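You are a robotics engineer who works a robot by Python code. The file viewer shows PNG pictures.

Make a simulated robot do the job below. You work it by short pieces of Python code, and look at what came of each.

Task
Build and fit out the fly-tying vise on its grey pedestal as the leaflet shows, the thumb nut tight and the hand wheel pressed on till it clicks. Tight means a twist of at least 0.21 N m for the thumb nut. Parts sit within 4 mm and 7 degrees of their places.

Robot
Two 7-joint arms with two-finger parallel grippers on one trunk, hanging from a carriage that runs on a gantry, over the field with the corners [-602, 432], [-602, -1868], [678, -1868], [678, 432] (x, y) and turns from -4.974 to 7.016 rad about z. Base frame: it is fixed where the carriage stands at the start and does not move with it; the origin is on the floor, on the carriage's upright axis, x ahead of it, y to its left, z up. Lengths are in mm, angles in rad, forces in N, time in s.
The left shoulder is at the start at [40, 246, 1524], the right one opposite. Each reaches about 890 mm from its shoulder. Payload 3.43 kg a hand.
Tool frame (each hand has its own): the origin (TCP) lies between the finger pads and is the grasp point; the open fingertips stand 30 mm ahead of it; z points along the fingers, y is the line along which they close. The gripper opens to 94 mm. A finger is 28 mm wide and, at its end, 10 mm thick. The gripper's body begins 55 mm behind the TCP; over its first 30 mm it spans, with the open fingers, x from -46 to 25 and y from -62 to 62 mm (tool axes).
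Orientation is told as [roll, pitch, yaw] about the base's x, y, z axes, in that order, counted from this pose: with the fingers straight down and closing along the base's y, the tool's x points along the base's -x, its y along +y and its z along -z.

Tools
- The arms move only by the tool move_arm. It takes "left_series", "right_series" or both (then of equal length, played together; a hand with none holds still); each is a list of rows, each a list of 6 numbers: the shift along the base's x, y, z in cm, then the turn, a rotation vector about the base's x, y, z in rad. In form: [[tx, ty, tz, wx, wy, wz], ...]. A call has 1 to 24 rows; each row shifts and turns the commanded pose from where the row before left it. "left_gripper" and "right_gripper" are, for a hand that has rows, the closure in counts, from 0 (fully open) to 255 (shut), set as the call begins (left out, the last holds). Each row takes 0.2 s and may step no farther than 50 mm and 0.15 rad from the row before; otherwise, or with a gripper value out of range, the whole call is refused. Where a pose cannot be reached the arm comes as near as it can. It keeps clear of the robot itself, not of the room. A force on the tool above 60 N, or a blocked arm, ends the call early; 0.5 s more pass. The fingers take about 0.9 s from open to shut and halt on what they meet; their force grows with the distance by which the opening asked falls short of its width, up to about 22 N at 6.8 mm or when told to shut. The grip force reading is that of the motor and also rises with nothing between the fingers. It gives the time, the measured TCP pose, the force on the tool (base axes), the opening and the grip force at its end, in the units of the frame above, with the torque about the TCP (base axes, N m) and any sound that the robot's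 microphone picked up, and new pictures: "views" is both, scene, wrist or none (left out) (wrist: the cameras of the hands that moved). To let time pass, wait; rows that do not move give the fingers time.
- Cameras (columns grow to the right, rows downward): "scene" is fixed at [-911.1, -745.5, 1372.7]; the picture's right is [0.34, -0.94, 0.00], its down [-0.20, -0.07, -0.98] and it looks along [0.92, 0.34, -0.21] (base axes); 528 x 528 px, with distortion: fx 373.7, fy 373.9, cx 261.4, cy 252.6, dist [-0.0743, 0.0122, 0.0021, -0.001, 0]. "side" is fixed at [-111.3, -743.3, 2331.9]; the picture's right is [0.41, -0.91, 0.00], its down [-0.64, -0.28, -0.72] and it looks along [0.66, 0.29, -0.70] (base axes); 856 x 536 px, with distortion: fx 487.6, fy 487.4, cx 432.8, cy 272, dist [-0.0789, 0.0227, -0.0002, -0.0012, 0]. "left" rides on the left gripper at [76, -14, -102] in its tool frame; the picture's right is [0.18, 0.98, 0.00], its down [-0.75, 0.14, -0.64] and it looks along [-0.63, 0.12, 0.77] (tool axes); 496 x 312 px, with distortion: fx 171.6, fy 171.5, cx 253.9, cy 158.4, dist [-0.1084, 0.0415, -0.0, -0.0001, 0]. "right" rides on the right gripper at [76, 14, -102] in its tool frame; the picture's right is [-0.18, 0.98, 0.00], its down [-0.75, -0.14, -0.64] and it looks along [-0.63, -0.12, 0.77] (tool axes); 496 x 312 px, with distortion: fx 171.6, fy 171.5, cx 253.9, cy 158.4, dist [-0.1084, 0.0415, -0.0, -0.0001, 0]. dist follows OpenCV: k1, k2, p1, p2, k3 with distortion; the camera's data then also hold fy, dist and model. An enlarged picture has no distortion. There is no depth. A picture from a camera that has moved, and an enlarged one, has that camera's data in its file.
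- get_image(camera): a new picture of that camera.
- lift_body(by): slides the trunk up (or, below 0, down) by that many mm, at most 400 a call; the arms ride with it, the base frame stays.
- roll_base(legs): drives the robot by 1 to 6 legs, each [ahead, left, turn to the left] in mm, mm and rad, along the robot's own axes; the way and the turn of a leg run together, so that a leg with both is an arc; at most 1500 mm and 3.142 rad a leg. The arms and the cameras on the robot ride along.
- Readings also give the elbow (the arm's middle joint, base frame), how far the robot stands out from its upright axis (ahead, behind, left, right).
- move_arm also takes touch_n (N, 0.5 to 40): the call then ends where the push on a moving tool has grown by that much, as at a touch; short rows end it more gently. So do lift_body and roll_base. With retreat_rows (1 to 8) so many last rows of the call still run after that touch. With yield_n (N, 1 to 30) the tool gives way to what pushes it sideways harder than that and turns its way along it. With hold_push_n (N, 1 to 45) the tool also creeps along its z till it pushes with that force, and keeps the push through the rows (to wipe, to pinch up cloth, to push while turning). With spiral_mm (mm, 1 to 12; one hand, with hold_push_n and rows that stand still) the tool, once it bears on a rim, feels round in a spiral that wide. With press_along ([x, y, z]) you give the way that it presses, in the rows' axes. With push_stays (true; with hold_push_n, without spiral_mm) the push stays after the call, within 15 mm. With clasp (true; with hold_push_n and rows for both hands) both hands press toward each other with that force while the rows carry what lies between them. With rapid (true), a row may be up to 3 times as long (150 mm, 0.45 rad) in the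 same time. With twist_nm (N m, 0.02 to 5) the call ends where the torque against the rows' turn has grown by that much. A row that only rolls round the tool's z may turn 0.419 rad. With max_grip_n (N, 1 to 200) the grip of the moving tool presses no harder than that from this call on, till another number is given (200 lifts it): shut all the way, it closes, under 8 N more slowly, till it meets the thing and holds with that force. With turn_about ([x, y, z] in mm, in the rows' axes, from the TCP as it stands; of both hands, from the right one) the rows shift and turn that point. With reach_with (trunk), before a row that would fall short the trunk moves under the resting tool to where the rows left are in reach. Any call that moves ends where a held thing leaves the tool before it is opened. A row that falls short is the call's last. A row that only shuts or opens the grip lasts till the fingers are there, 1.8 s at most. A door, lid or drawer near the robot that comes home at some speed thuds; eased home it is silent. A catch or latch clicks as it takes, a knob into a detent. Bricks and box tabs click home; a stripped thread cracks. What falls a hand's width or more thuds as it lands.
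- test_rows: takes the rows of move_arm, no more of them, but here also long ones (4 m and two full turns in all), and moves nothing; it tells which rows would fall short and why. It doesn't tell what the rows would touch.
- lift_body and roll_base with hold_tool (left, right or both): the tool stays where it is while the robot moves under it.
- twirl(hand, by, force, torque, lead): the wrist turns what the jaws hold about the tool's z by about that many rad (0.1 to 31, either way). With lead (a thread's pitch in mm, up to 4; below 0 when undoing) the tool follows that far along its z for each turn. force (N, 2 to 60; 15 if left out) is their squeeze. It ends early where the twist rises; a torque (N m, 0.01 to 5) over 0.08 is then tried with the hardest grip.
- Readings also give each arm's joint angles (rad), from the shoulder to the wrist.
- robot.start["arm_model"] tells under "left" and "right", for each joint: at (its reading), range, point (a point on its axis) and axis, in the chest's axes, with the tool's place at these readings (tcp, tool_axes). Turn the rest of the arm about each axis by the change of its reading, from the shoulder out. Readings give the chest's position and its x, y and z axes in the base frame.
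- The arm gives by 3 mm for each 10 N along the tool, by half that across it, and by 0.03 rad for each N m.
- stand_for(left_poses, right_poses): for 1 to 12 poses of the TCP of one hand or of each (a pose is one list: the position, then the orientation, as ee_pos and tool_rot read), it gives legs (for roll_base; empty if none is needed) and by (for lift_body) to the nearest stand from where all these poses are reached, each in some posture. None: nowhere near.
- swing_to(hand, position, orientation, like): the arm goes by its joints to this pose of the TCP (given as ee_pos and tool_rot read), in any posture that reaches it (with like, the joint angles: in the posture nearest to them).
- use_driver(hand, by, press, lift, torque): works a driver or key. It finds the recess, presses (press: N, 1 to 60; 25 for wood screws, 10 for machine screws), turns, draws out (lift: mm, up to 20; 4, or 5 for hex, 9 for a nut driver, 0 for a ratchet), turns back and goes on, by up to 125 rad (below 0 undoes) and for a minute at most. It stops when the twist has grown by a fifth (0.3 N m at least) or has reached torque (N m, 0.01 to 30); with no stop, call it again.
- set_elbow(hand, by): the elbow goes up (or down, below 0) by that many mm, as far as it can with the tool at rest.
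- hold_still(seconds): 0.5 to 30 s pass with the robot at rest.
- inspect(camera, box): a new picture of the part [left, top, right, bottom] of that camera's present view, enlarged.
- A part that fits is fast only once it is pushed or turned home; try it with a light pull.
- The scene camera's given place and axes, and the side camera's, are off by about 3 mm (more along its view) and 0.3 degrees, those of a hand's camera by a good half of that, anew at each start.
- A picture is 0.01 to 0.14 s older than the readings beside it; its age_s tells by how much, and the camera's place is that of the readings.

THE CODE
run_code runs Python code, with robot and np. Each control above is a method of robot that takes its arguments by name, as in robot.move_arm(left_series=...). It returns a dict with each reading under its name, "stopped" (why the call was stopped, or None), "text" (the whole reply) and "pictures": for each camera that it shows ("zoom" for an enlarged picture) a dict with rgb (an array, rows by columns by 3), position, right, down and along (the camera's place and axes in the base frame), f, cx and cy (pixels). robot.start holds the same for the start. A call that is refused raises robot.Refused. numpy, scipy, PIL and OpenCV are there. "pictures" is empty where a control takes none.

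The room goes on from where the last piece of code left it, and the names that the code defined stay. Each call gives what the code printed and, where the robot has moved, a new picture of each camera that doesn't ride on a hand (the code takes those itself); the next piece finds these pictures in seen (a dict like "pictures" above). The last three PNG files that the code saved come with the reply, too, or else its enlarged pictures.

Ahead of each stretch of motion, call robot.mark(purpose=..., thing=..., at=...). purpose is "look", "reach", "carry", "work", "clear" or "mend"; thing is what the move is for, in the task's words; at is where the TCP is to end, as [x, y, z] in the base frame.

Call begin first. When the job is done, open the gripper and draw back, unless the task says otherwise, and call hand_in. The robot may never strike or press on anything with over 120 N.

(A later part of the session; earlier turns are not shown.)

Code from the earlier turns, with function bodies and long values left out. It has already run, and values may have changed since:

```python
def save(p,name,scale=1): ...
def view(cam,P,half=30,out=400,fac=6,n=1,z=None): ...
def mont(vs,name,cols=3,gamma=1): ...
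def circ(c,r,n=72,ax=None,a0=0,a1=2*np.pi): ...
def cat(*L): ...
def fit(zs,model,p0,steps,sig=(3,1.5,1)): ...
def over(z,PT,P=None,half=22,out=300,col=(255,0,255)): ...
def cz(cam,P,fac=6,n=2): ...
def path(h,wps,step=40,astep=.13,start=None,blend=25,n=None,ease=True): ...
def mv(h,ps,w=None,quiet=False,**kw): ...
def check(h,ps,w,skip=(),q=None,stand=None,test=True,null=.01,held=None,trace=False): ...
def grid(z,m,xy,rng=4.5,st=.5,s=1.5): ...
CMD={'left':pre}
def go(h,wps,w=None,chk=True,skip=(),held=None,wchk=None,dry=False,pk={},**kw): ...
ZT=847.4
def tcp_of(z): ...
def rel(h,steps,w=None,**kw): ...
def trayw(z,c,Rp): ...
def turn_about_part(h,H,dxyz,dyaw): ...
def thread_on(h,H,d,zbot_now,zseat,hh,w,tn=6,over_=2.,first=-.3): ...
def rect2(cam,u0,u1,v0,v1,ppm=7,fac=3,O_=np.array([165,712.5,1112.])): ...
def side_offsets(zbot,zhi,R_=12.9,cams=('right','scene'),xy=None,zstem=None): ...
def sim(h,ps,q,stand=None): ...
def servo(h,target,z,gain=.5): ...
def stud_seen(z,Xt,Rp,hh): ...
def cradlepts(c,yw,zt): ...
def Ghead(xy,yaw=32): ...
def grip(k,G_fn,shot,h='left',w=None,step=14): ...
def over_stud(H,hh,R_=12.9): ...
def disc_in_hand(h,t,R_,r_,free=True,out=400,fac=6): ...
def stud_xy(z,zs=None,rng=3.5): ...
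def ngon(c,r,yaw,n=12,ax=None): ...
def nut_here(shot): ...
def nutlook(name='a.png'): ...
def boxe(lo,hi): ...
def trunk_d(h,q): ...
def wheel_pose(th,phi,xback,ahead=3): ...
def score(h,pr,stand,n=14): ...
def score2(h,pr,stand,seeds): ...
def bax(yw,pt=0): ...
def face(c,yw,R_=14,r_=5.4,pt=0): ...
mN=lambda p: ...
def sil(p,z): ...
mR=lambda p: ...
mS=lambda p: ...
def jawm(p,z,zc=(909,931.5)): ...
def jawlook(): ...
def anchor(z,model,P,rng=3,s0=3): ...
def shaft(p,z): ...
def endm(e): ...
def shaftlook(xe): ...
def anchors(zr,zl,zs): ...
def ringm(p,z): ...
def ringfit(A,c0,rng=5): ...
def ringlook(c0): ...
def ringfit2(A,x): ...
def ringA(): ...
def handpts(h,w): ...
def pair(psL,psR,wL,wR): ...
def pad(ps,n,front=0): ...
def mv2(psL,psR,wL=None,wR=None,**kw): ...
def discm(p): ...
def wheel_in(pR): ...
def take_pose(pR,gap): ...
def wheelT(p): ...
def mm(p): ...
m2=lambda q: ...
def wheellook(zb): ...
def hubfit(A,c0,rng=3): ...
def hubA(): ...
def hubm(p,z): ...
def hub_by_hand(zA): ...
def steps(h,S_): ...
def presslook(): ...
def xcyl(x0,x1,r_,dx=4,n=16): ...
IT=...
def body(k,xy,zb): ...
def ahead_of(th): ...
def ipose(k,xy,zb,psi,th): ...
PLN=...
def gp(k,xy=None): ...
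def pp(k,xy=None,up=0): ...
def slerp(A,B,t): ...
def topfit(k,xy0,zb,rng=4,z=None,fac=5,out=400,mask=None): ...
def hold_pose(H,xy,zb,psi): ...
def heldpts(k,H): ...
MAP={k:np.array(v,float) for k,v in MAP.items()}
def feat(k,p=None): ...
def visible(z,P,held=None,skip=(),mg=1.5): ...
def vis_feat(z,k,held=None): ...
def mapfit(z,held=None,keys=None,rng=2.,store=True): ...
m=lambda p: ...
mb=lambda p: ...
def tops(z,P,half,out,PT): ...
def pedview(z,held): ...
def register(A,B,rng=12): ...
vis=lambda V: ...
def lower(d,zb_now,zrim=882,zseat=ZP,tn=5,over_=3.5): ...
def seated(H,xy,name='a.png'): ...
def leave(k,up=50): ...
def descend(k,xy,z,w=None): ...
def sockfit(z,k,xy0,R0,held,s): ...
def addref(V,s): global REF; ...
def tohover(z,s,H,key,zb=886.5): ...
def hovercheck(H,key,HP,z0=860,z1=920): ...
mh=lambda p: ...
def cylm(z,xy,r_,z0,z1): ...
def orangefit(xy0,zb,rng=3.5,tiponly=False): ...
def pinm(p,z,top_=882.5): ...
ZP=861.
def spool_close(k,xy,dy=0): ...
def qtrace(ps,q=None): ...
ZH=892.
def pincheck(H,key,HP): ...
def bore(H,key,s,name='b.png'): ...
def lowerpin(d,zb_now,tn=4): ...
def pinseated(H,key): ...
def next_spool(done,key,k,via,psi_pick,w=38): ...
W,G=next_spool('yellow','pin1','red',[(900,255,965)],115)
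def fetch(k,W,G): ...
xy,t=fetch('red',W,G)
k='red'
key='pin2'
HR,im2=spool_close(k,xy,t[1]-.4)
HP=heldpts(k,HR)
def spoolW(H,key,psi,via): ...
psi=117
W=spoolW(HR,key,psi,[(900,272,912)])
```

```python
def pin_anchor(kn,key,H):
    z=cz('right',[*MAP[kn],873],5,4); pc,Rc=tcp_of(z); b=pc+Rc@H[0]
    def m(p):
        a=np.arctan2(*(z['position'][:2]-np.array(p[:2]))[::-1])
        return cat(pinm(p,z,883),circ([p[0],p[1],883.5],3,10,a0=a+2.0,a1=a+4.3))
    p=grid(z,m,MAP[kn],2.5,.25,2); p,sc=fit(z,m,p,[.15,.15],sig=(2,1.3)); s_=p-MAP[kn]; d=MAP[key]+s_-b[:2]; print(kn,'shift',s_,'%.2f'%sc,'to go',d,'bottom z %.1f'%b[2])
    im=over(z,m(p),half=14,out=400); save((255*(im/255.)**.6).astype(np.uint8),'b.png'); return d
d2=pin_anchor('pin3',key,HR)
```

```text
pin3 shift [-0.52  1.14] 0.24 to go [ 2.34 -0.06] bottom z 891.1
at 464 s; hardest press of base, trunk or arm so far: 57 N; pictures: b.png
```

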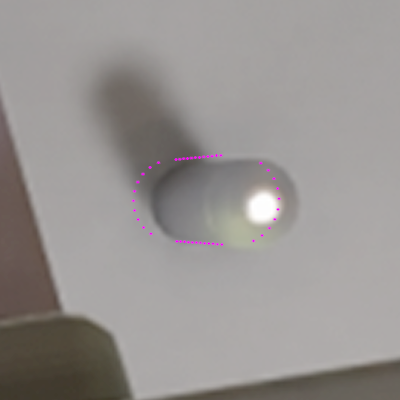

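```python
def lowerpin(d,zb_now,tn=5):
    gap=zb_now-887; st_=[[d[0]*.55,d[1]*.55,-gap*.1],[d[0]*.45,d[1]*.45,-gap*.3],[0,0,-gap*.35]]; done=gap*.75
    st_+=[[0,0,-1.]]*6; done+=6; rest=zb_now-ZP-done-3; st_+=[[0,0,-rest*f] for f in(.12,.22,.3,.24,.12)]; st_+=[[0,0,-.9]]*9
    return rel('right',st_,touch_n=tn)
r=lowerpin((3.4,0),891.3); b=pinseated(HR,key)
```

```text
t=469.2 stopped=stopped in row 21 (right hand): the force on the tool changed by as much as was asked; the commanded pose now lies on the row's line, as far along as the tool got
  right [707.8 282.9 898.3] rpy [0.0, 0.729, -1.096] F [-1.3, -0.2, 0.6] T [0.0, 0.0, -0.01] open 25.6 grip 22.2 
     q [ 0.38  0.54 -1.87  2.04  0.51 -0.86 -2.74] elbow [1080.8, 28.2, 1114.0]
  text: right joints allow a turn about the tool's z of: [5.585, -0.873] | hardest press of base, trunk or arm so far: 57 N | stops so far: 1 | stopped in row 21 (right hand): the force on the tool changed by as much as was asked; the commanded pose now lies on the row's line, as far along as the tool got
bottom now [704.17 292.46 861.66]
at 469 s; hardest press of base, trunk or arm so far: 57 N; pictures: scene, side, a.png
```

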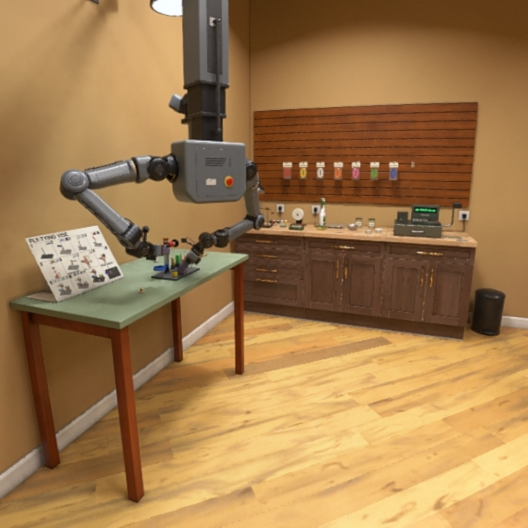

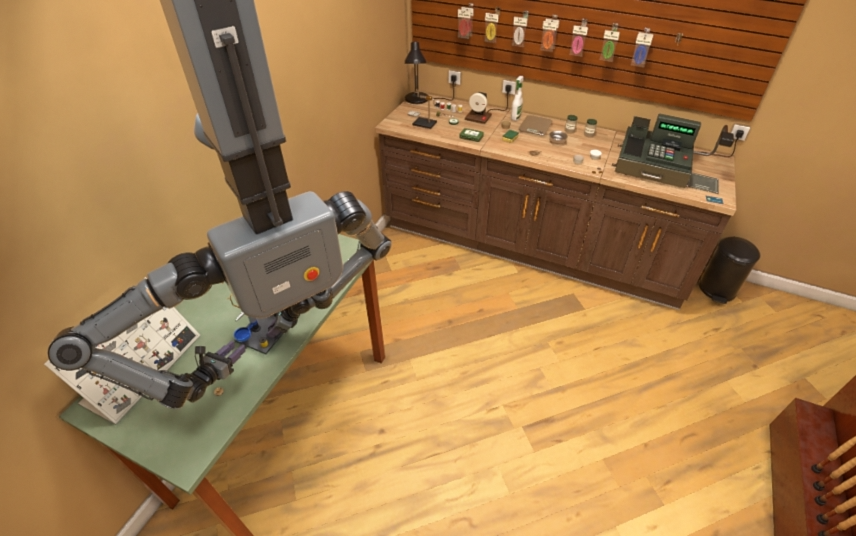

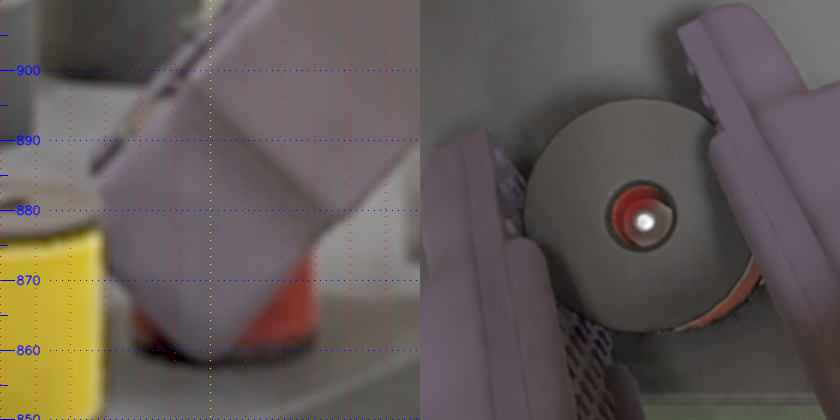

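```python
W,G=next_spool('red','pin2','white',[(860,255,965),(950,330,975),(965,480,960)],112,w=36)
```

```text
rows 14 ik err 0.0 margin 0.14 J2min 0.45 q [ 1.01  0.45 -1.6   1.39 -0.42 -0.28 -1.91] elbow [1140.  182. 1231.]
  clear: ['finger-red 4@0', 'finger-ped 8@0', 'finger-yellow 9@0', 'finger-pin3 13@0', 'finger-table 18@0', 'finger-white 24@14', 'cam-vwheel 26@0']
  test: every row is in reach
  trunk gap 106 [ 1.01  0.45 -1.6   1.39 -0.42 -0.28 -1.91]
rows 6 ik err 0.0 margin 0.73 J2min 0.33 q [ 0.97  0.33 -1.63  1.17 -0.35 -0.2  -1.97] elbow [1106.  204. 1210.]
  clear: ['finger-table 5@6', 'body-table 49@6', 'body-rack 75@6', 'wrist-rack 96@6', 'finger-rack 112@5', 'body-purple 117@6']
at 469 s; hardest press of base, trunk or arm so far: 57 N; pictures: scene, side
```

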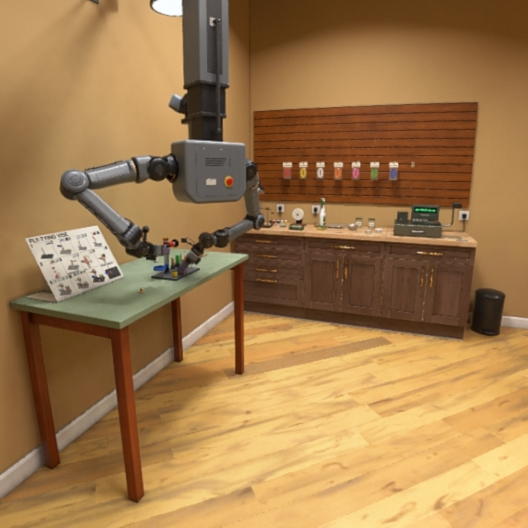

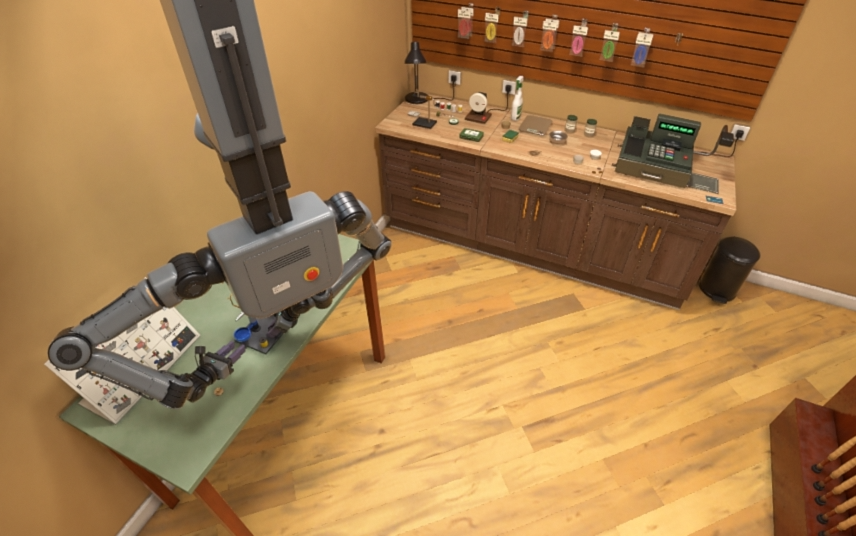

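```python
def fetch(k,W,G,w=36):
    r=mv('right',[[0]*6],w)
    robot.mark(purpose='reach',thing=k+' spool',at=[float(a) for a in G[0]])
    r=go('right',W,chk=False,pk=dict(blend=18,step=45)); assert not r['stopped']
    xy,t,im,z=topfit(k,IT[k]['xy'],ZT); assert abs(t[1])<7 and np.linalg.norm(xy-IT[k]['xy'])<6
    r=descend(k,xy,z,42)
    xy,t,im2,z=topfit(k,xy,ZT,2.5,mask=.85); G=gp(k,xy); print('want',G[1].T@(np.array([*xy,ZT])-G[0]))
    zs=cz('scene',[730,293,875],6,4); mont([im,im2,view(None,[730,293,885],90,400,z=zs)],'a.png',3,.8); return xy,t
xy,t=fetch('white',W,G)
```

```text
t=470.1 stopped=None
  right [708.9 283.3 898.3] rpy [0.0, 0.729, -1.096] F [0.2, -0.5, 0.1] T [0.0, -0.01, 0.01] open 36.4 grip 0.1 
     q [ 0.38  0.54 -1.87  2.04  0.51 -0.86 -2.74] elbow [1081.6, 28.0, 1110.3]
  text: right joints allow a turn about the tool's z of: [5.585, -0.873] | hardest press of base, trunk or arm so far: 57 N | stops so far: 1
t=473.4 stopped=None
  right [953.6 589.  929.8] rpy [-0.001, 0.733, -1.183] F [0.4, -0.3, 0.4] T [0.0, 0.01, 0.03] open 36.4 grip 0.0 
     q [ 1.    0.45 -1.58  1.38 -0.43 -0.28 -1.93] elbow [1140.4, 182.7, 1229.6]
  text: right joints allow a turn about the tool's z of: [4.712, -1.745] | hardest press of base, trunk or arm so far: 57 N | stops so far: 1
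  off [ 1.05  1.81 -0.05] rot mrad [-0.32  0.67  4.49]
white at [941.85 619.59  14.14] 0.36 bottom in tool [-29.92   0.76  83.74]
  pose - cmd [ 1.32  1.19 -0.14]
rows 5 ik err 0.0 margin 0.73 J2min 0.32 q [ 0.96  0.32 -1.61  1.16 -0.36 -0.2  -1.98] elbow [1104.  204. 1209.]
  clear: ['finger-table 4@5', 'body-table 49@5', 'body-rack 76@5', 'wrist-rack 96@5', 'finger-rack 114@4', 'wrist-table 119@5', 'body-purple 119@4.5']
  test: every row is in reach
t=474.7 stopped=None
  right [944.7 611.7 884.9] rpy [-0.001, 0.733, -1.183] F [0.3, 0.1, 0.3] T [0.0, 0.04, 0.01] open 41.4 grip 0.0 
     q [ 0.96  0.32 -1.61  1.15 -0.36 -0.2  -1.98] elbow [1103.7, 204.2, 1207.8]
  text: right joints allow a turn about the tool's z of: [4.189, -1.745] | hardest press of base, trunk or arm so far: 57 N | stops so far: 1
  off [-0.57  2.83  0.71] rot mrad [-0.32  0.67  4.49]
white at [941.24 619.58  14.13] 0.32 bottom in tool [-16.37  -0.53  33.91]
want [-16.15   0.    34.79]
at 475 s; hardest press of base, trunk or arm so far: 57 N; pictures: scene, side, a.png
```

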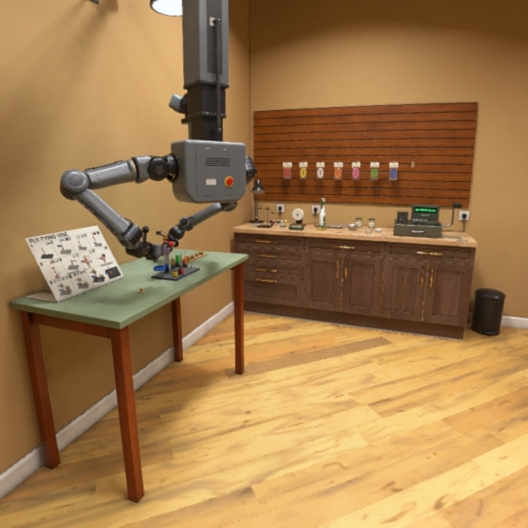

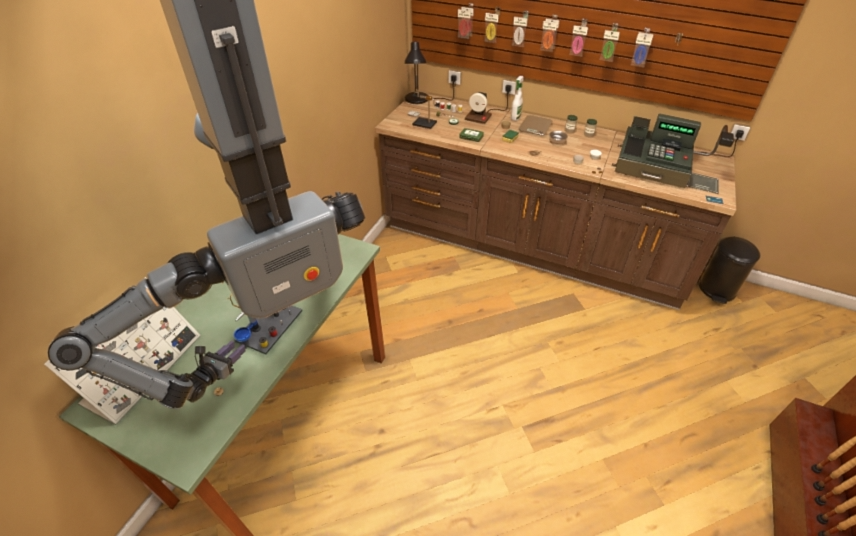

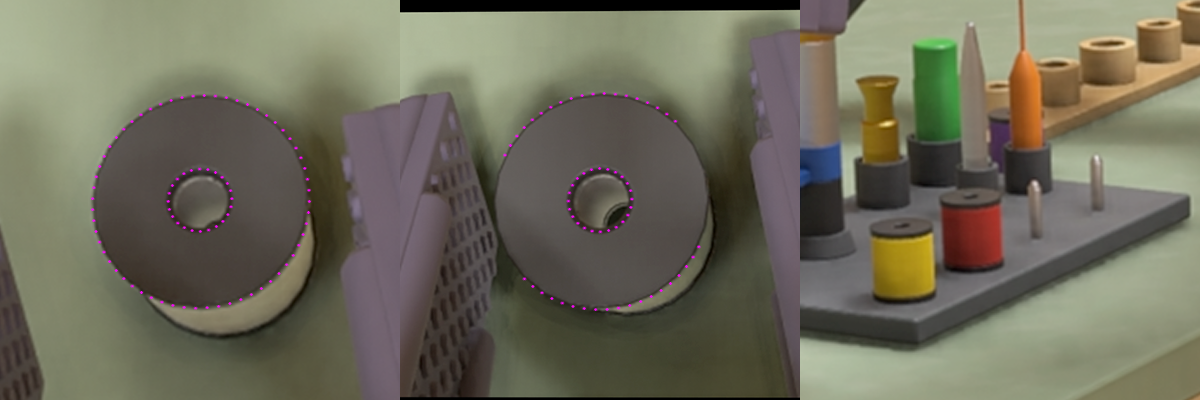

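```python
k='white'; key='pin3'; HWh,im2=spool_close(k,xy,t[1]-.4); HP=heldpts(k,HWh)
for psi in(108,115):
    W=spoolW(HWh,key,psi,[(955,480,925),(935,320,925),(850,266,915)]); ps=path('right',W,start=CMD['right'],step=45,blend=18); check('right',ps,28,null=0,held=HP); q=qtrace(ps)
    ps2=path('right',[hold_pose(HWh,MAP[key],ZP,psi)],start=W[-1],step=10,blend=0); check('right',ps2,36,q=q,null=0,test=False,skip=(key,'ped'))
mont([im2],'a.png',1,.8)
```

```text
t=475.9 stopped=None
  right [944.7 611.6 885. ] rpy [0.001, 0.732, -1.189] F [0.4, 0.4, -0.6] T [-0.03, 0.01, -0.01] open 26.9 grip 21.7 
     q [ 0.96  0.32 -1.61  1.15 -0.36 -0.2  -1.98] elbow [1103.7, 204.2, 1207.8]
  text: right joints allow a turn about the tool's z of: [4.189, -1.745] | hardest press of base, trunk or arm so far: 57 N | stops so far: 1
white at [941.95 619.59  13.9 ] 0.32 bottom in tool [-16.56   0.21  33.75]
rows 13 ik err 0.0 margin 0.19 J2min 0.36 q [ 0.39  0.64 -1.87  2.17  0.69 -0.91 -2.8 ] elbow [1106.    6. 1129.]
  clear: ['finger-table 5@0', 'held-pin3 10@12.5', 'finger-pin3 14@13', 'finger-red 19@13', 'held-pin4 20@11.5', 'finger-silver 21@13', 'finger-pin4 22@12']
  test: every row is in reach
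  trunk gap 109 [ 0.39  0.64 -1.87  2.17  0.69 -0.91 -2.8 ]
rows 5 ik err 0.0 margin 0.21 J2min 0.63 q [ 0.38  0.63 -1.86  2.07  0.64 -0.84 -2.73] elbow [1101.    6. 1125.]
  clear: ['finger-red 10@4', 'finger-sSilver 13@5', 'finger-pin4 16@5', 'finger-table 17@5', 'finger-silver 18@0', 'cam-vwheel 36@5']
rows 13 ik err 0.0 margin 0.19 J2min 0.36 q [ 0.46  0.7  -1.85  2.18  0.44 -0.87 -2.66] elbow [1127.   12. 1146.]
  clear: ['finger-table 5@0', 'held-pin3 10@12.5', 'finger-pin3 14@13', 'held-pin4 19@11.5', 'finger-red 19@13', 'finger-silver 20@12.5', 'finger-pin4 22@11.5']
  test: every row is in reach
  trunk gap 109 [ 0.46  0.7  -1.85  2.18  0.44 -0.87 -2.66]
rows 5 ik err 0.0 margin 0.33 J2min 0.68 q [ 0.44  0.68 -1.86  2.09  0.44 -0.8  -2.64] elbow [1120.   12. 1140.]
  clear: ['finger-red 8@4.5', 'finger-sSilver 14@5', 'finger-pin4 14@5', 'finger-table 17@5', 'finger-silver 18@0', 'cam-vwheel 34@5']
at 476 s; hardest press of base, trunk or arm so far: 57 N; pictures: scene, side, a.png
```

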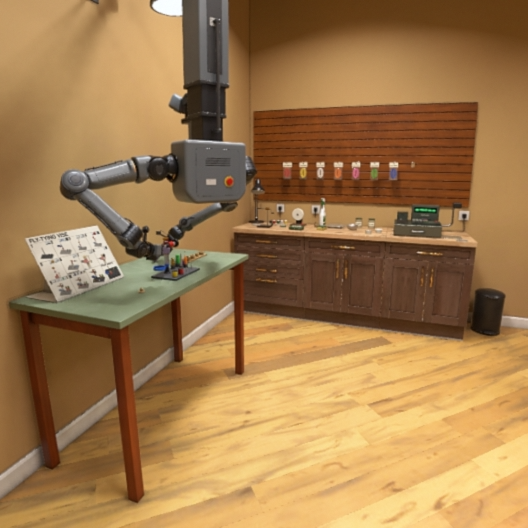

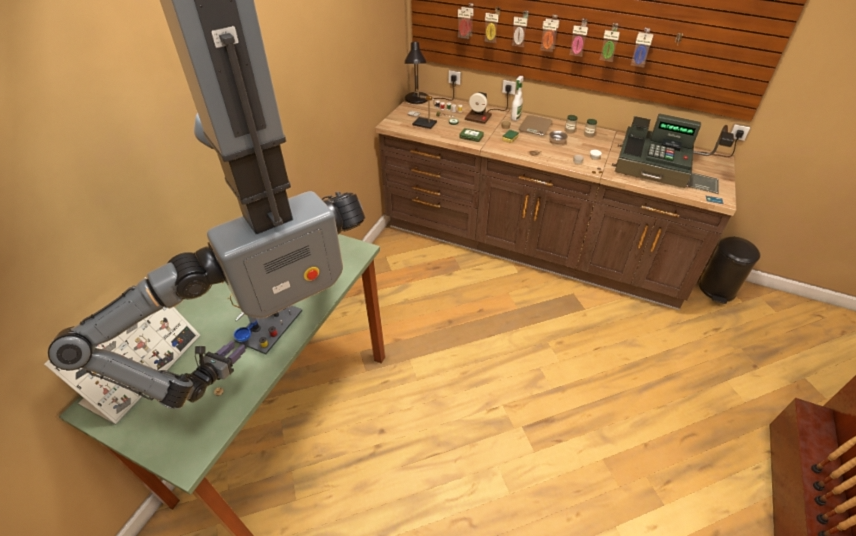

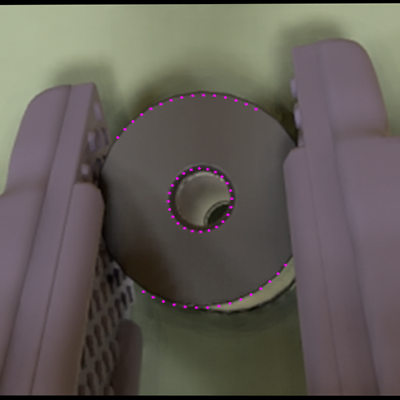

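```python
psi=111; W=spoolW(HWh,key,psi,[(955,480,925),(935,320,925),(850,266,915)])
robot.mark(purpose='carry',thing='white spool',at=[float(a) for a in hold_pose(HWh,MAP[key],ZP,psi)[0]])
r=go('right',W,held=HP,pk=dict(step=43,blend=18)); d,b,zr,V,s=pincheck(HWh,key,HP)
z=cz('right',[*MAP['pin4'],873],5,4); im=tops(z,[*MAP['pin4'],873],14,420,cat(circ([*MAP['pin4'],ZP],3,20),circ([*MAP['pin4'],883.5],3,20))); save((255*(im/255.)**.6).astype(np.uint8),'b.png')
```

```text
rows 14 ik err 0.0 margin 0.19 J2min 0.36 q [ 0.42  0.67 -1.86  2.18  0.58 -0.89 -2.73] elbow [1115.    8. 1136.]
  clear: ['finger-table 5@0', 'held-pin3 10@13.5', 'finger-pin3 14@14', 'finger-red 19@14', 'held-pin4 20@12.5', 'finger-silver 21@13.5', 'finger-pin4 22@12.5']
  test: every row is in reach
t=479.1 stopped=None
  right [761.2 287.3 927.9] rpy [0.0, 0.733, -1.204] F [-0.6, 0.4, -0.1] T [0.0, -0.04, -0.01] open 26.9 grip 21.9 
     q [ 0.42  0.66 -1.86  2.17  0.58 -0.9  -2.73] elbow [1112.0, 12.0, 1133.1]
  text: right joints allow a turn about the tool's z of: [6.283, -0.698] | hardest press of base, trunk or arm so far: 57 N | stops so far: 1
  off [-0.13  3.72 -0.26] rot mrad [ 0.07 -0.77  1.1 ]
  reg ncc 0.43, drop at 1 mm: x 0.14 y 0.23
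shift [-0.39 -1.29] bottom [757.59 295.87 889.83] to go [-0.16 -3.91]
   left right = [ 0.07 -1.  ] part should show at -3.9 mm
   scene right = [ 0.53 -0.85] part should show at -3.2 mm
at 479 s; hardest press of base, trunk or arm so far: 57 N; pictures: scene, side, a.png, b.png
```

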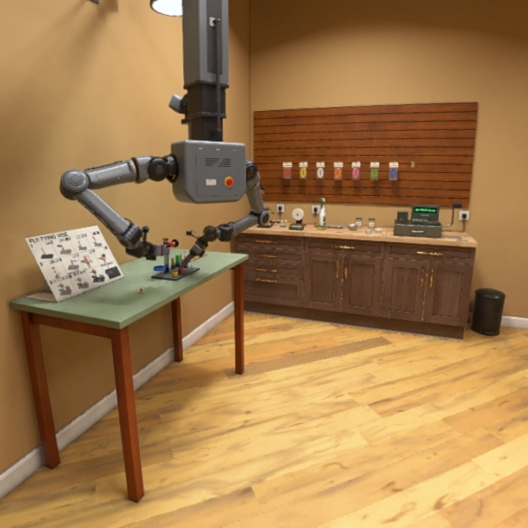

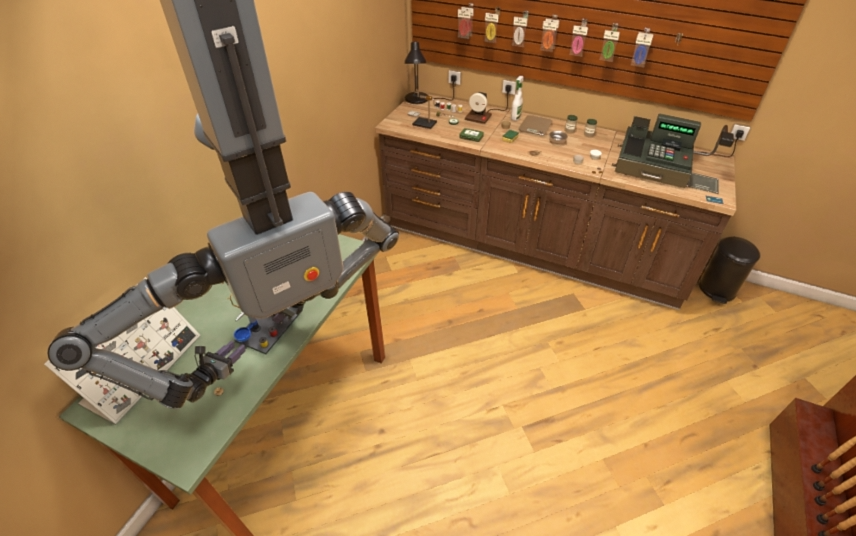

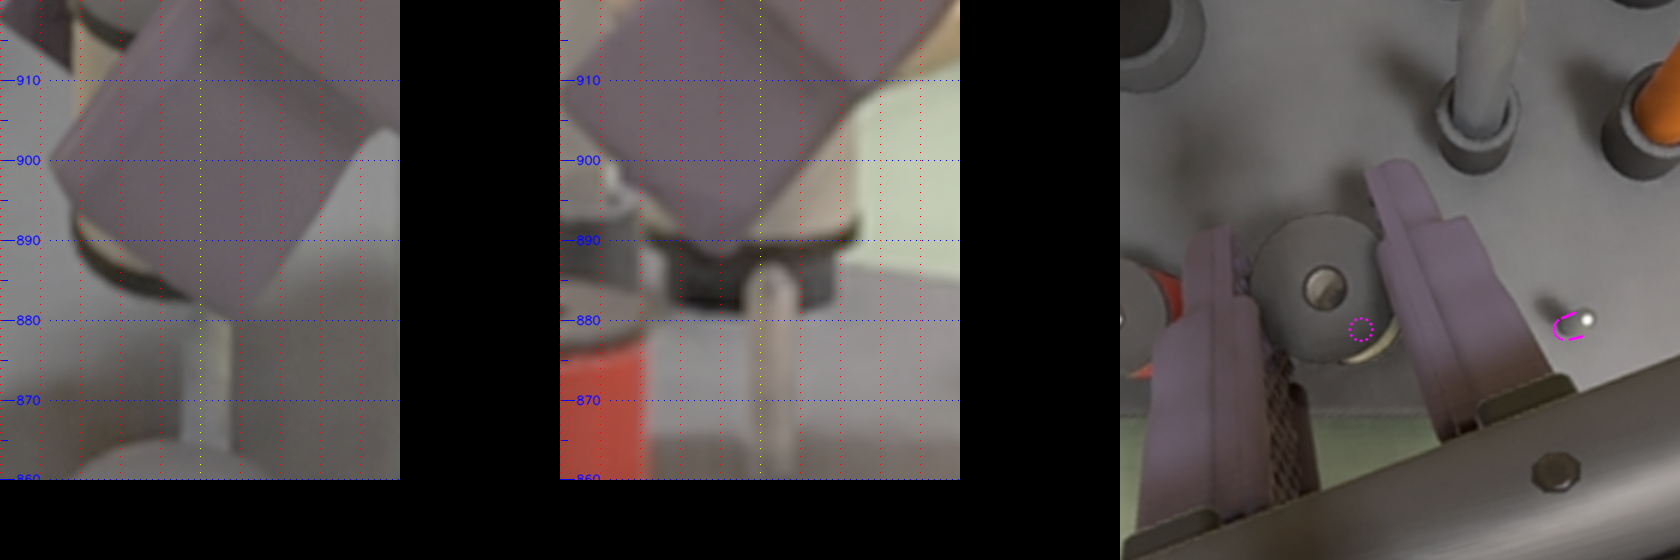

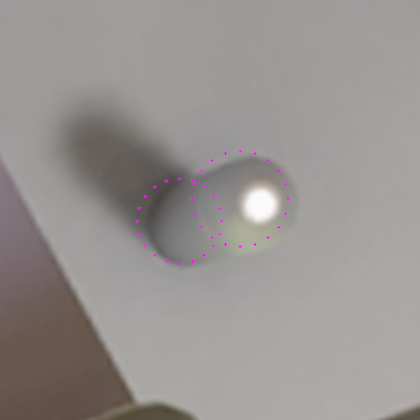

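```python
r=lowerpin((.5,-3.0),891); b=pinseated(HWh,key)
```

```text
t=483.8 stopped=stopped in row 21 (right hand): the force on the tool changed by as much as was asked; the commanded pose now lies on the row's line, as far along as the tool got
  right [762.  281.8 898.2] rpy [0.0, 0.732, -1.204] F [-1.2, 2.5, 0.9] T [0.04, 0.05, 0.02] open 26.9 grip 22.5 
     q [ 0.41  0.65 -1.88  2.09  0.57 -0.83 -2.69] elbow [1109.6, 9.7, 1130.1]
  text: right joints allow a turn about the tool's z of: [6.283, -0.698] | hardest press of base, trunk or arm so far: 57 N | stops so far: 1 | stopped in row 21 (right hand): the force on the tool changed by as much as was asked; the commanded pose now lies on the row's line, as far along as the tool got
bottom now [758.55 292.64 861.66]
at 484 s; hardest press of base, trunk or arm so far: 57 N; pictures: scene, side, a.png
```

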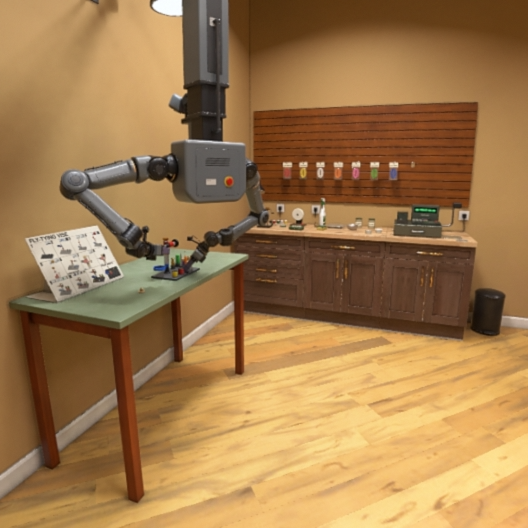

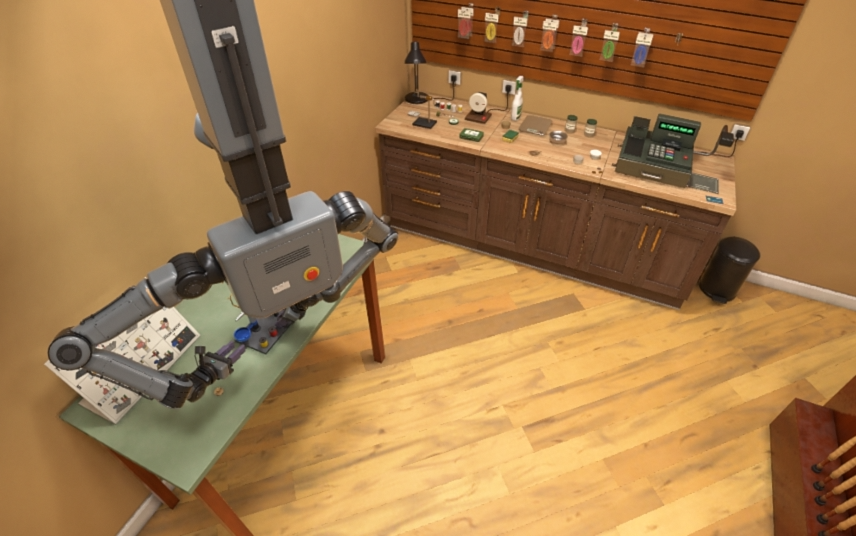

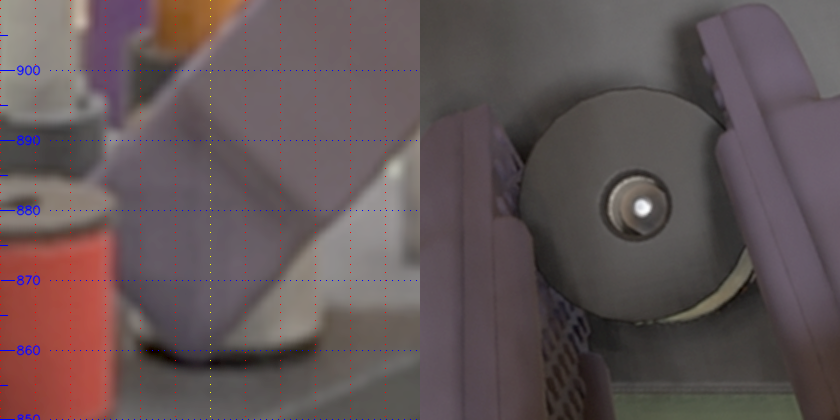

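```python
W,G=next_spool('white','pin3','purple',[(860,258,955),(915,305,950)],110,w=36)
```

```text
rows 7 ik err 0.0 margin 0.19 J2min 0.69 q [ 0.78  0.92 -1.75  2.08 -0.05 -0.6  -2.12] elbow [1195.   20. 1234.]
  clear: ['finger-white 4@0', 'finger-ped 7@0', 'finger-red 10@0', 'finger-sSilver 14@0', 'finger-pin4 15@0', 'finger-silver 18@0', 'finger-purple 24@7']
  test: every row is in reach
  trunk gap 114 [ 0.78  0.92 -1.75  2.08 -0.05 -0.6  -2.12]
rows 6 ik err 0.0 margin 0.43 J2min 0.81 q [ 0.74  0.81 -1.76  1.91  0.   -0.55 -2.15] elbow [1177.   43. 1208.]
  clear: ['finger-table 4@6', 'finger-ped 15@6', 'finger-sGreen 20@5.5', 'finger-green 27@5.5', 'body-orange 33@6', 'finger-sOrange 36@5', 'finger-orange 42@2']
at 484 s; hardest press of base, trunk or arm so far: 57 N; pictures: scene, side
```

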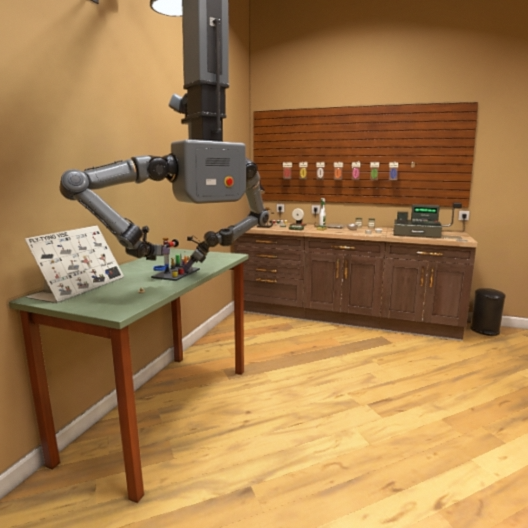

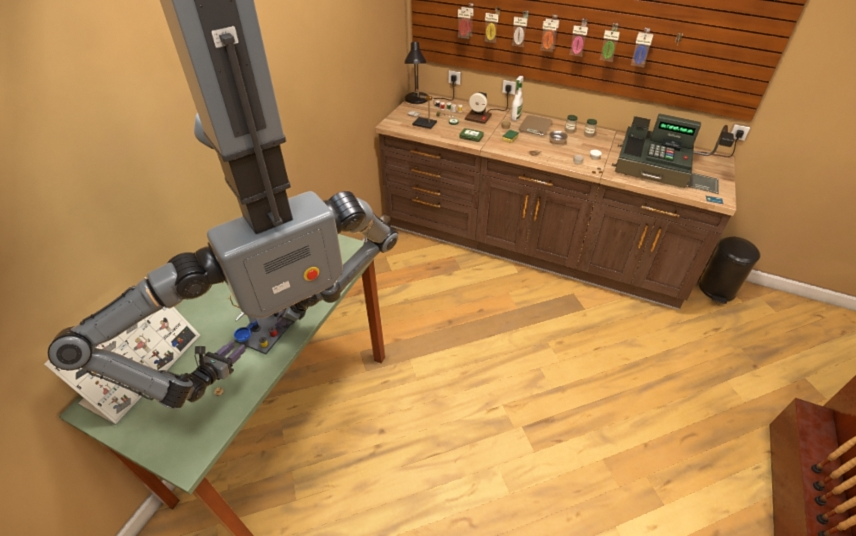

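```python
xy,t=fetch('purple',W,G)
```

```text
t=484.6 stopped=None
  right [762.9 280.1 897.6] rpy [0.002, 0.732, -1.204] F [0.2, 0.0, -0.7] T [0.0, 0.01, -0.02] open 35.9 grip 0.0 
     q [ 0.41  0.66 -1.88  2.09  0.57 -0.82 -2.69] elbow [1114.2, 9.5, 1136.5]
  text: right joints allow a turn about the tool's z of: [6.283, -0.698] | hardest press of base, trunk or arm so far: 57 N | stops so far: 1
t=486.5 stopped=None
  right [914. 356. 930.] rpy [-0.008, 0.734, -1.222] F [-0.9, 0.4, 0.1] T [0.01, -0.04, 0.0] open 35.9 grip 0.1 
     q [ 0.78  0.93 -1.75  2.1  -0.06 -0.6  -2.12] elbow [1196.5, 16.9, 1233.6]
  text: right joints allow a turn about the tool's z of: [6.109, -1.222] | hardest press of base, trunk or arm so far: 57 N | stops so far: 1
  off [-2.18 -5.28  0.15] rot mrad [-1.13  5.91  5.09]
purple at [905.61 394.29  14.16] 0.34 bottom in tool [-27.54   4.07  87.11]
  pose - cmd [-1.21 -4.27  0.52]
rows 5 ik err 0.0 margin 0.43 J2min 0.80 q [ 0.74  0.8  -1.75  1.91 -0.01 -0.55 -2.14] elbow [1177.   45. 1205.]
  clear: ['finger-table 4@5', 'finger-ped 14@5', 'finger-sGreen 21@4.5', 'finger-green 28@5', 'body-orange 34@5', 'finger-rack 34@5', 'finger-sOrange 40@2.5']
  test: every row is in reach
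t=487.7 stopped=None
  right [908.6 384.7 883.4] rpy [-0.01, 0.735, -1.229] F [0.0, 0.5, -0.2] T [0.0, 0.0, -0.01] open 41.6 grip 0.2 
     q [ 0.73  0.8  -1.75  1.91 -0.01 -0.55 -2.14] elbow [1173.4, 40.7, 1202.4]
  text: right joints allow a turn about the tool's z of: [6.283, -1.222] | hardest press of base, trunk or arm so far: 57 N | stops so far: 1
  off [-0.95 -0.58 -0.21] rot mrad [-0.67  7.65 -0.57]
purple at [904.6  394.4   13.96] 0.31 bottom in tool [-16.2   -1.14  34.19]
want [-16.15   0.    34.79]
at 488 s; hardest press of base, trunk or arm so far: 57 N; pictures: scene, side, a.png
```

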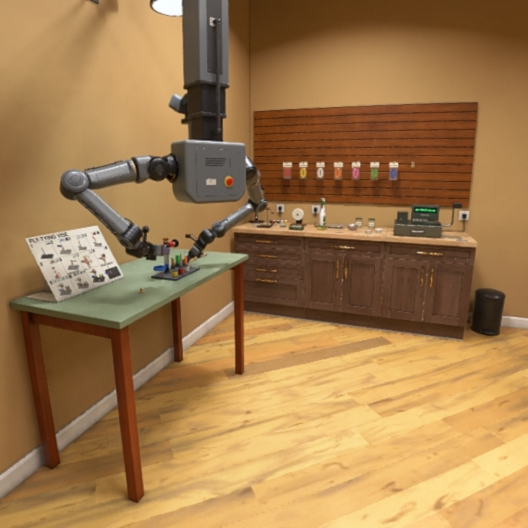

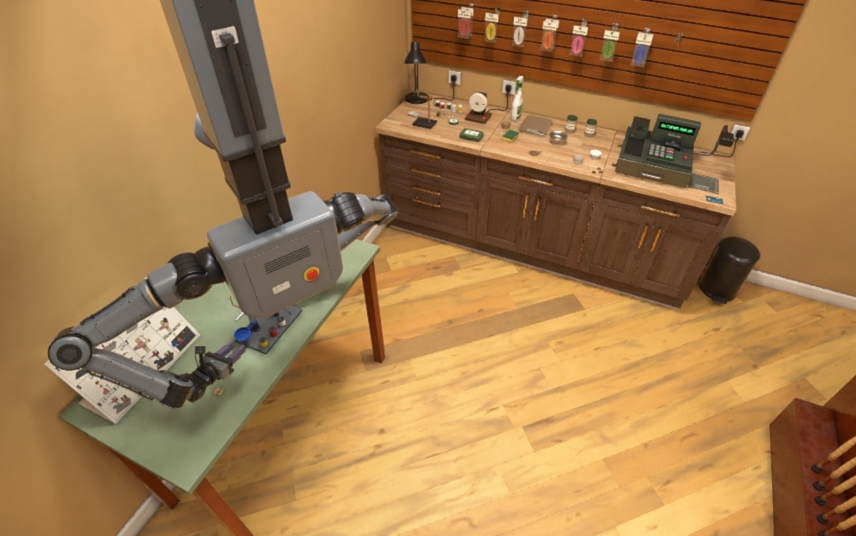

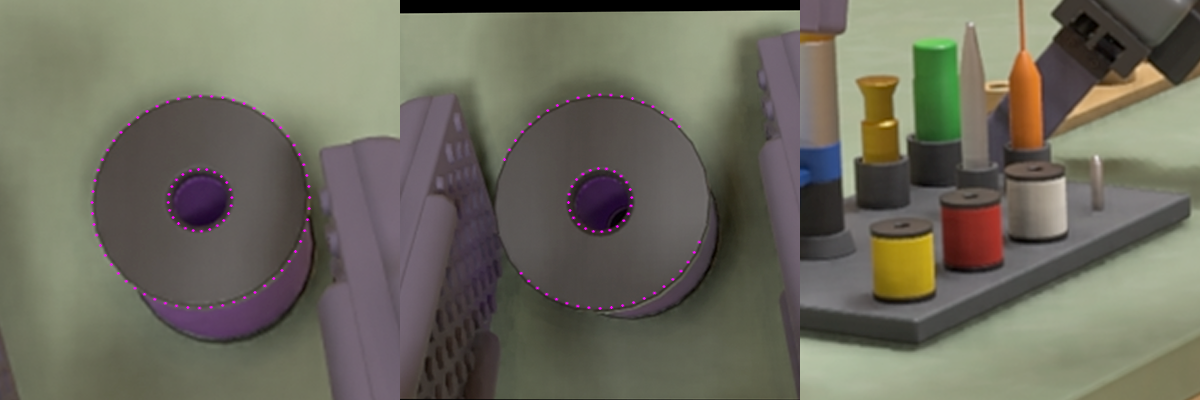

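```python
k='purple'; key='pin4'; HPu,im2=spool_close(k,xy,t[1]-.4); HP=heldpts(k,HPu); psi=110
W=spoolW(HPu,key,psi,[(903,320,912),(868,272,912)]); ps=path('right',W,start=CMD['right'],step=32,blend=14); check('right',ps,28,null=0,held=HP); q=qtrace(ps)
ps2=path('right',[hold_pose(HPu,MAP[key],ZP,psi)],start=W[-1],step=10,blend=0); check('right',ps2,36,q=q,null=0,test=False,skip=(key,'ped'))
mont([im2],'a.png',1,.8)
```

```text
t=488.7 stopped=None
  right [907.9 383.9 884. ] rpy [-0.007, 0.733, -1.231] F [0.0, 0.3, 0.0] T [0.0, 0.0, -0.01] open 26.7 grip 21.6 
     q [ 0.73  0.8  -1.75  1.91 -0.01 -0.55 -2.14] elbow [1176.5, 41.4, 1202.8]
  text: right joints allow a turn about the tool's z of: [6.283, -1.222] | hardest press of base, trunk or arm so far: 57 N | stops so far: 1
purple at [905.91 394.8   13.94] 0.30 bottom in tool [-15.36   0.73  32.52]
rows 9 ik err 0.0 margin 0.21 J2min 0.82 q [ 0.51  0.82 -1.87  2.21  0.44 -0.81 -2.56] elbow [1155.   -4. 1175.]
  clear: ['finger-table 5@0', 'held-pin4 10@8.5', 'finger-pin4 13@9', 'finger-orange 16@9', 'finger-white 18@9', 'finger-ped 19@0', 'finger-sGreen 25@1']
  test: every row is in reach
  trunk gap 128 [ 0.51  0.82 -1.87  2.21  0.44 -0.81 -2.56]
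rows 5 ik err 0.0 margin 0.30 J2min 0.79 q [ 0.49  0.79 -1.88  2.11  0.44 -0.75 -2.54] elbow [1147.   -1. 1166.]
  clear: ['finger-sOrange 8@5', 'finger-white 9@4', 'finger-orange 14@4', 'finger-table 16@5', 'finger-sSilver 26@5', 'finger-silver 31@4.5']
at 489 s; hardest press of base, trunk or arm so far: 57 N; pictures: scene, side, a.png
```

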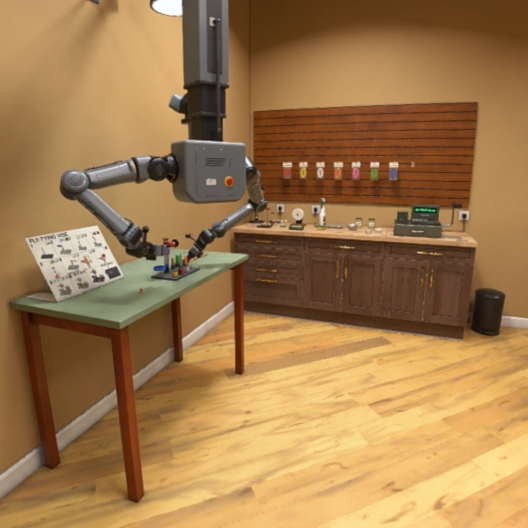

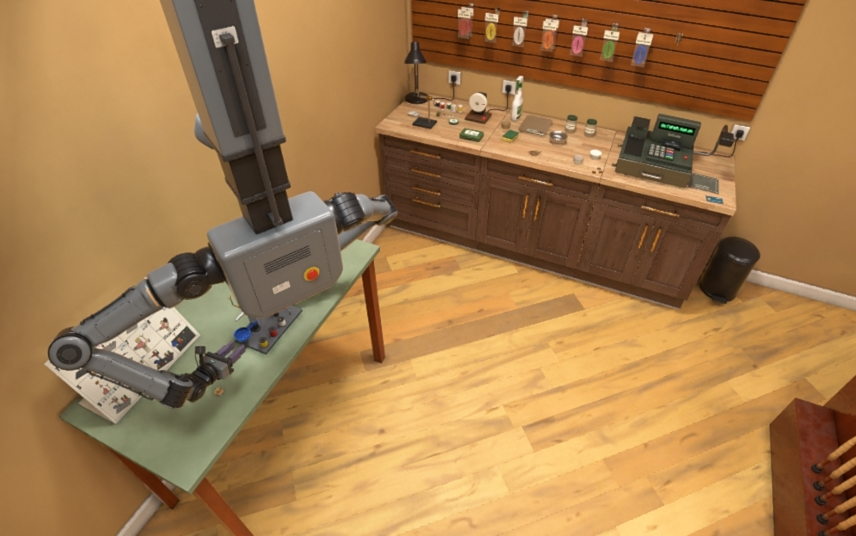

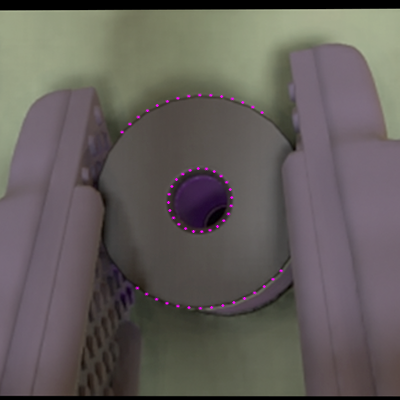

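```python
ZH=893.; W=spoolW(HPu,key,psi,[(903,320,912),(868,272,912)])
robot.mark(purpose='carry',thing='purple spool',at=[float(a) for a in hold_pose(HPu,MAP[key],ZP,psi)[0]])
r=go('right',W,chk=False,pk=dict(step=32,blend=14)); d,b,zr,V,s=pincheck(HPu,key,HP)
```

```text
t=491.0 stopped=None
  right [816.3 281.3 926.9] rpy [-0.008, 0.736, -1.231] F [0.0, 0.1, 0.0] T [-0.01, 0.02, -0.02] open 26.7 grip 22.0 
     q [ 0.51  0.82 -1.86  2.22  0.44 -0.81 -2.57] elbow [1155.4, -6.1, 1177.3]
  text: right joints allow a turn about the tool's z of: [6.283, -0.698] | hardest press of base, trunk or arm so far: 57 N | stops so far: 1
  off [ 0.83 -2.16 -0.54] rot mrad [2.12 0.94 2.47]
  reg ncc 0.56, drop at 1 mm: x 0.26 y 0.23
shift [ 1.02 -0.28] bottom [812.83 292.75 892.42] to go [0.67 0.38]
   left right = [ 0.06 -1.  ] part should show at +0.3 mm
   scene right = [ 0.52 -0.86] part should show at -0.0 mm
at 491 s; hardest press of base, trunk or arm so far: 57 N; pictures: scene, side, a.png
```

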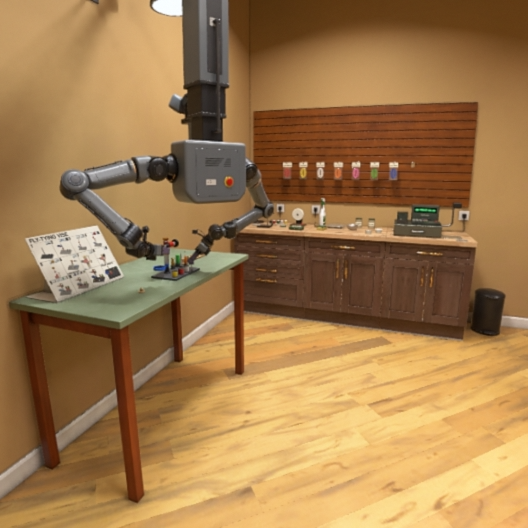

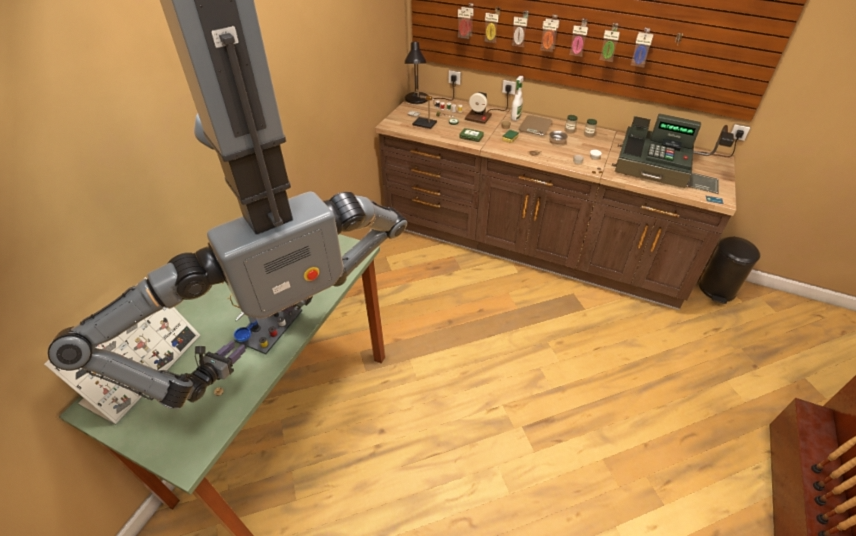

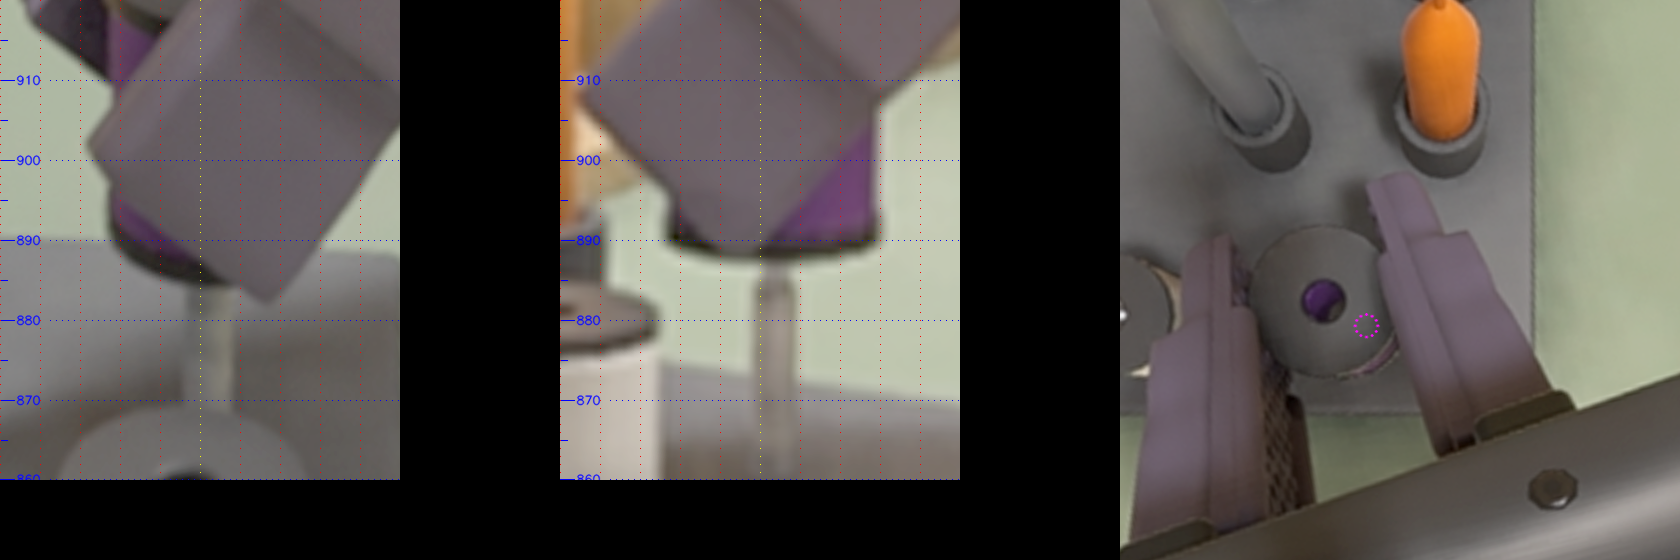

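```python
robot.mark(purpose='carry',thing='purple spool',at=[817,282,897])
r=lowerpin((.9,.8),891.8); b=pinseated(HPu,key)
print(b)
```

```text
t=495.6 stopped=stopped in row 20 (right hand): the force on the tool changed by as much as was asked; the commanded pose now lies on the row's line, as far along as the tool got
  right [816.5 283.3 898. ] rpy [-0.008, 0.734, -1.231] F [0.1, -0.1, -0.2] T [0.0, -0.02, -0.04] open 26.7 grip 21.8 
     q [ 0.5   0.79 -1.88  2.12  0.44 -0.74 -2.54] elbow [1150.5, -1.2, 1169.6]
  text: right joints allow a turn about the tool's z of: [6.283, -0.698] | hardest press of base, trunk or arm so far: 57 N | stops so far: 1 | stopped in row 20 (right hand): the force on the tool changed by as much as was asked; the commanded pose now lies on the row's line, as far along as the tool got
bottom now [814.33 292.8  862.89]
[814.33 292.8  862.89]
at 496 s; hardest press of base, trunk or arm so far: 57 N; pictures: scene, side, a.png
```

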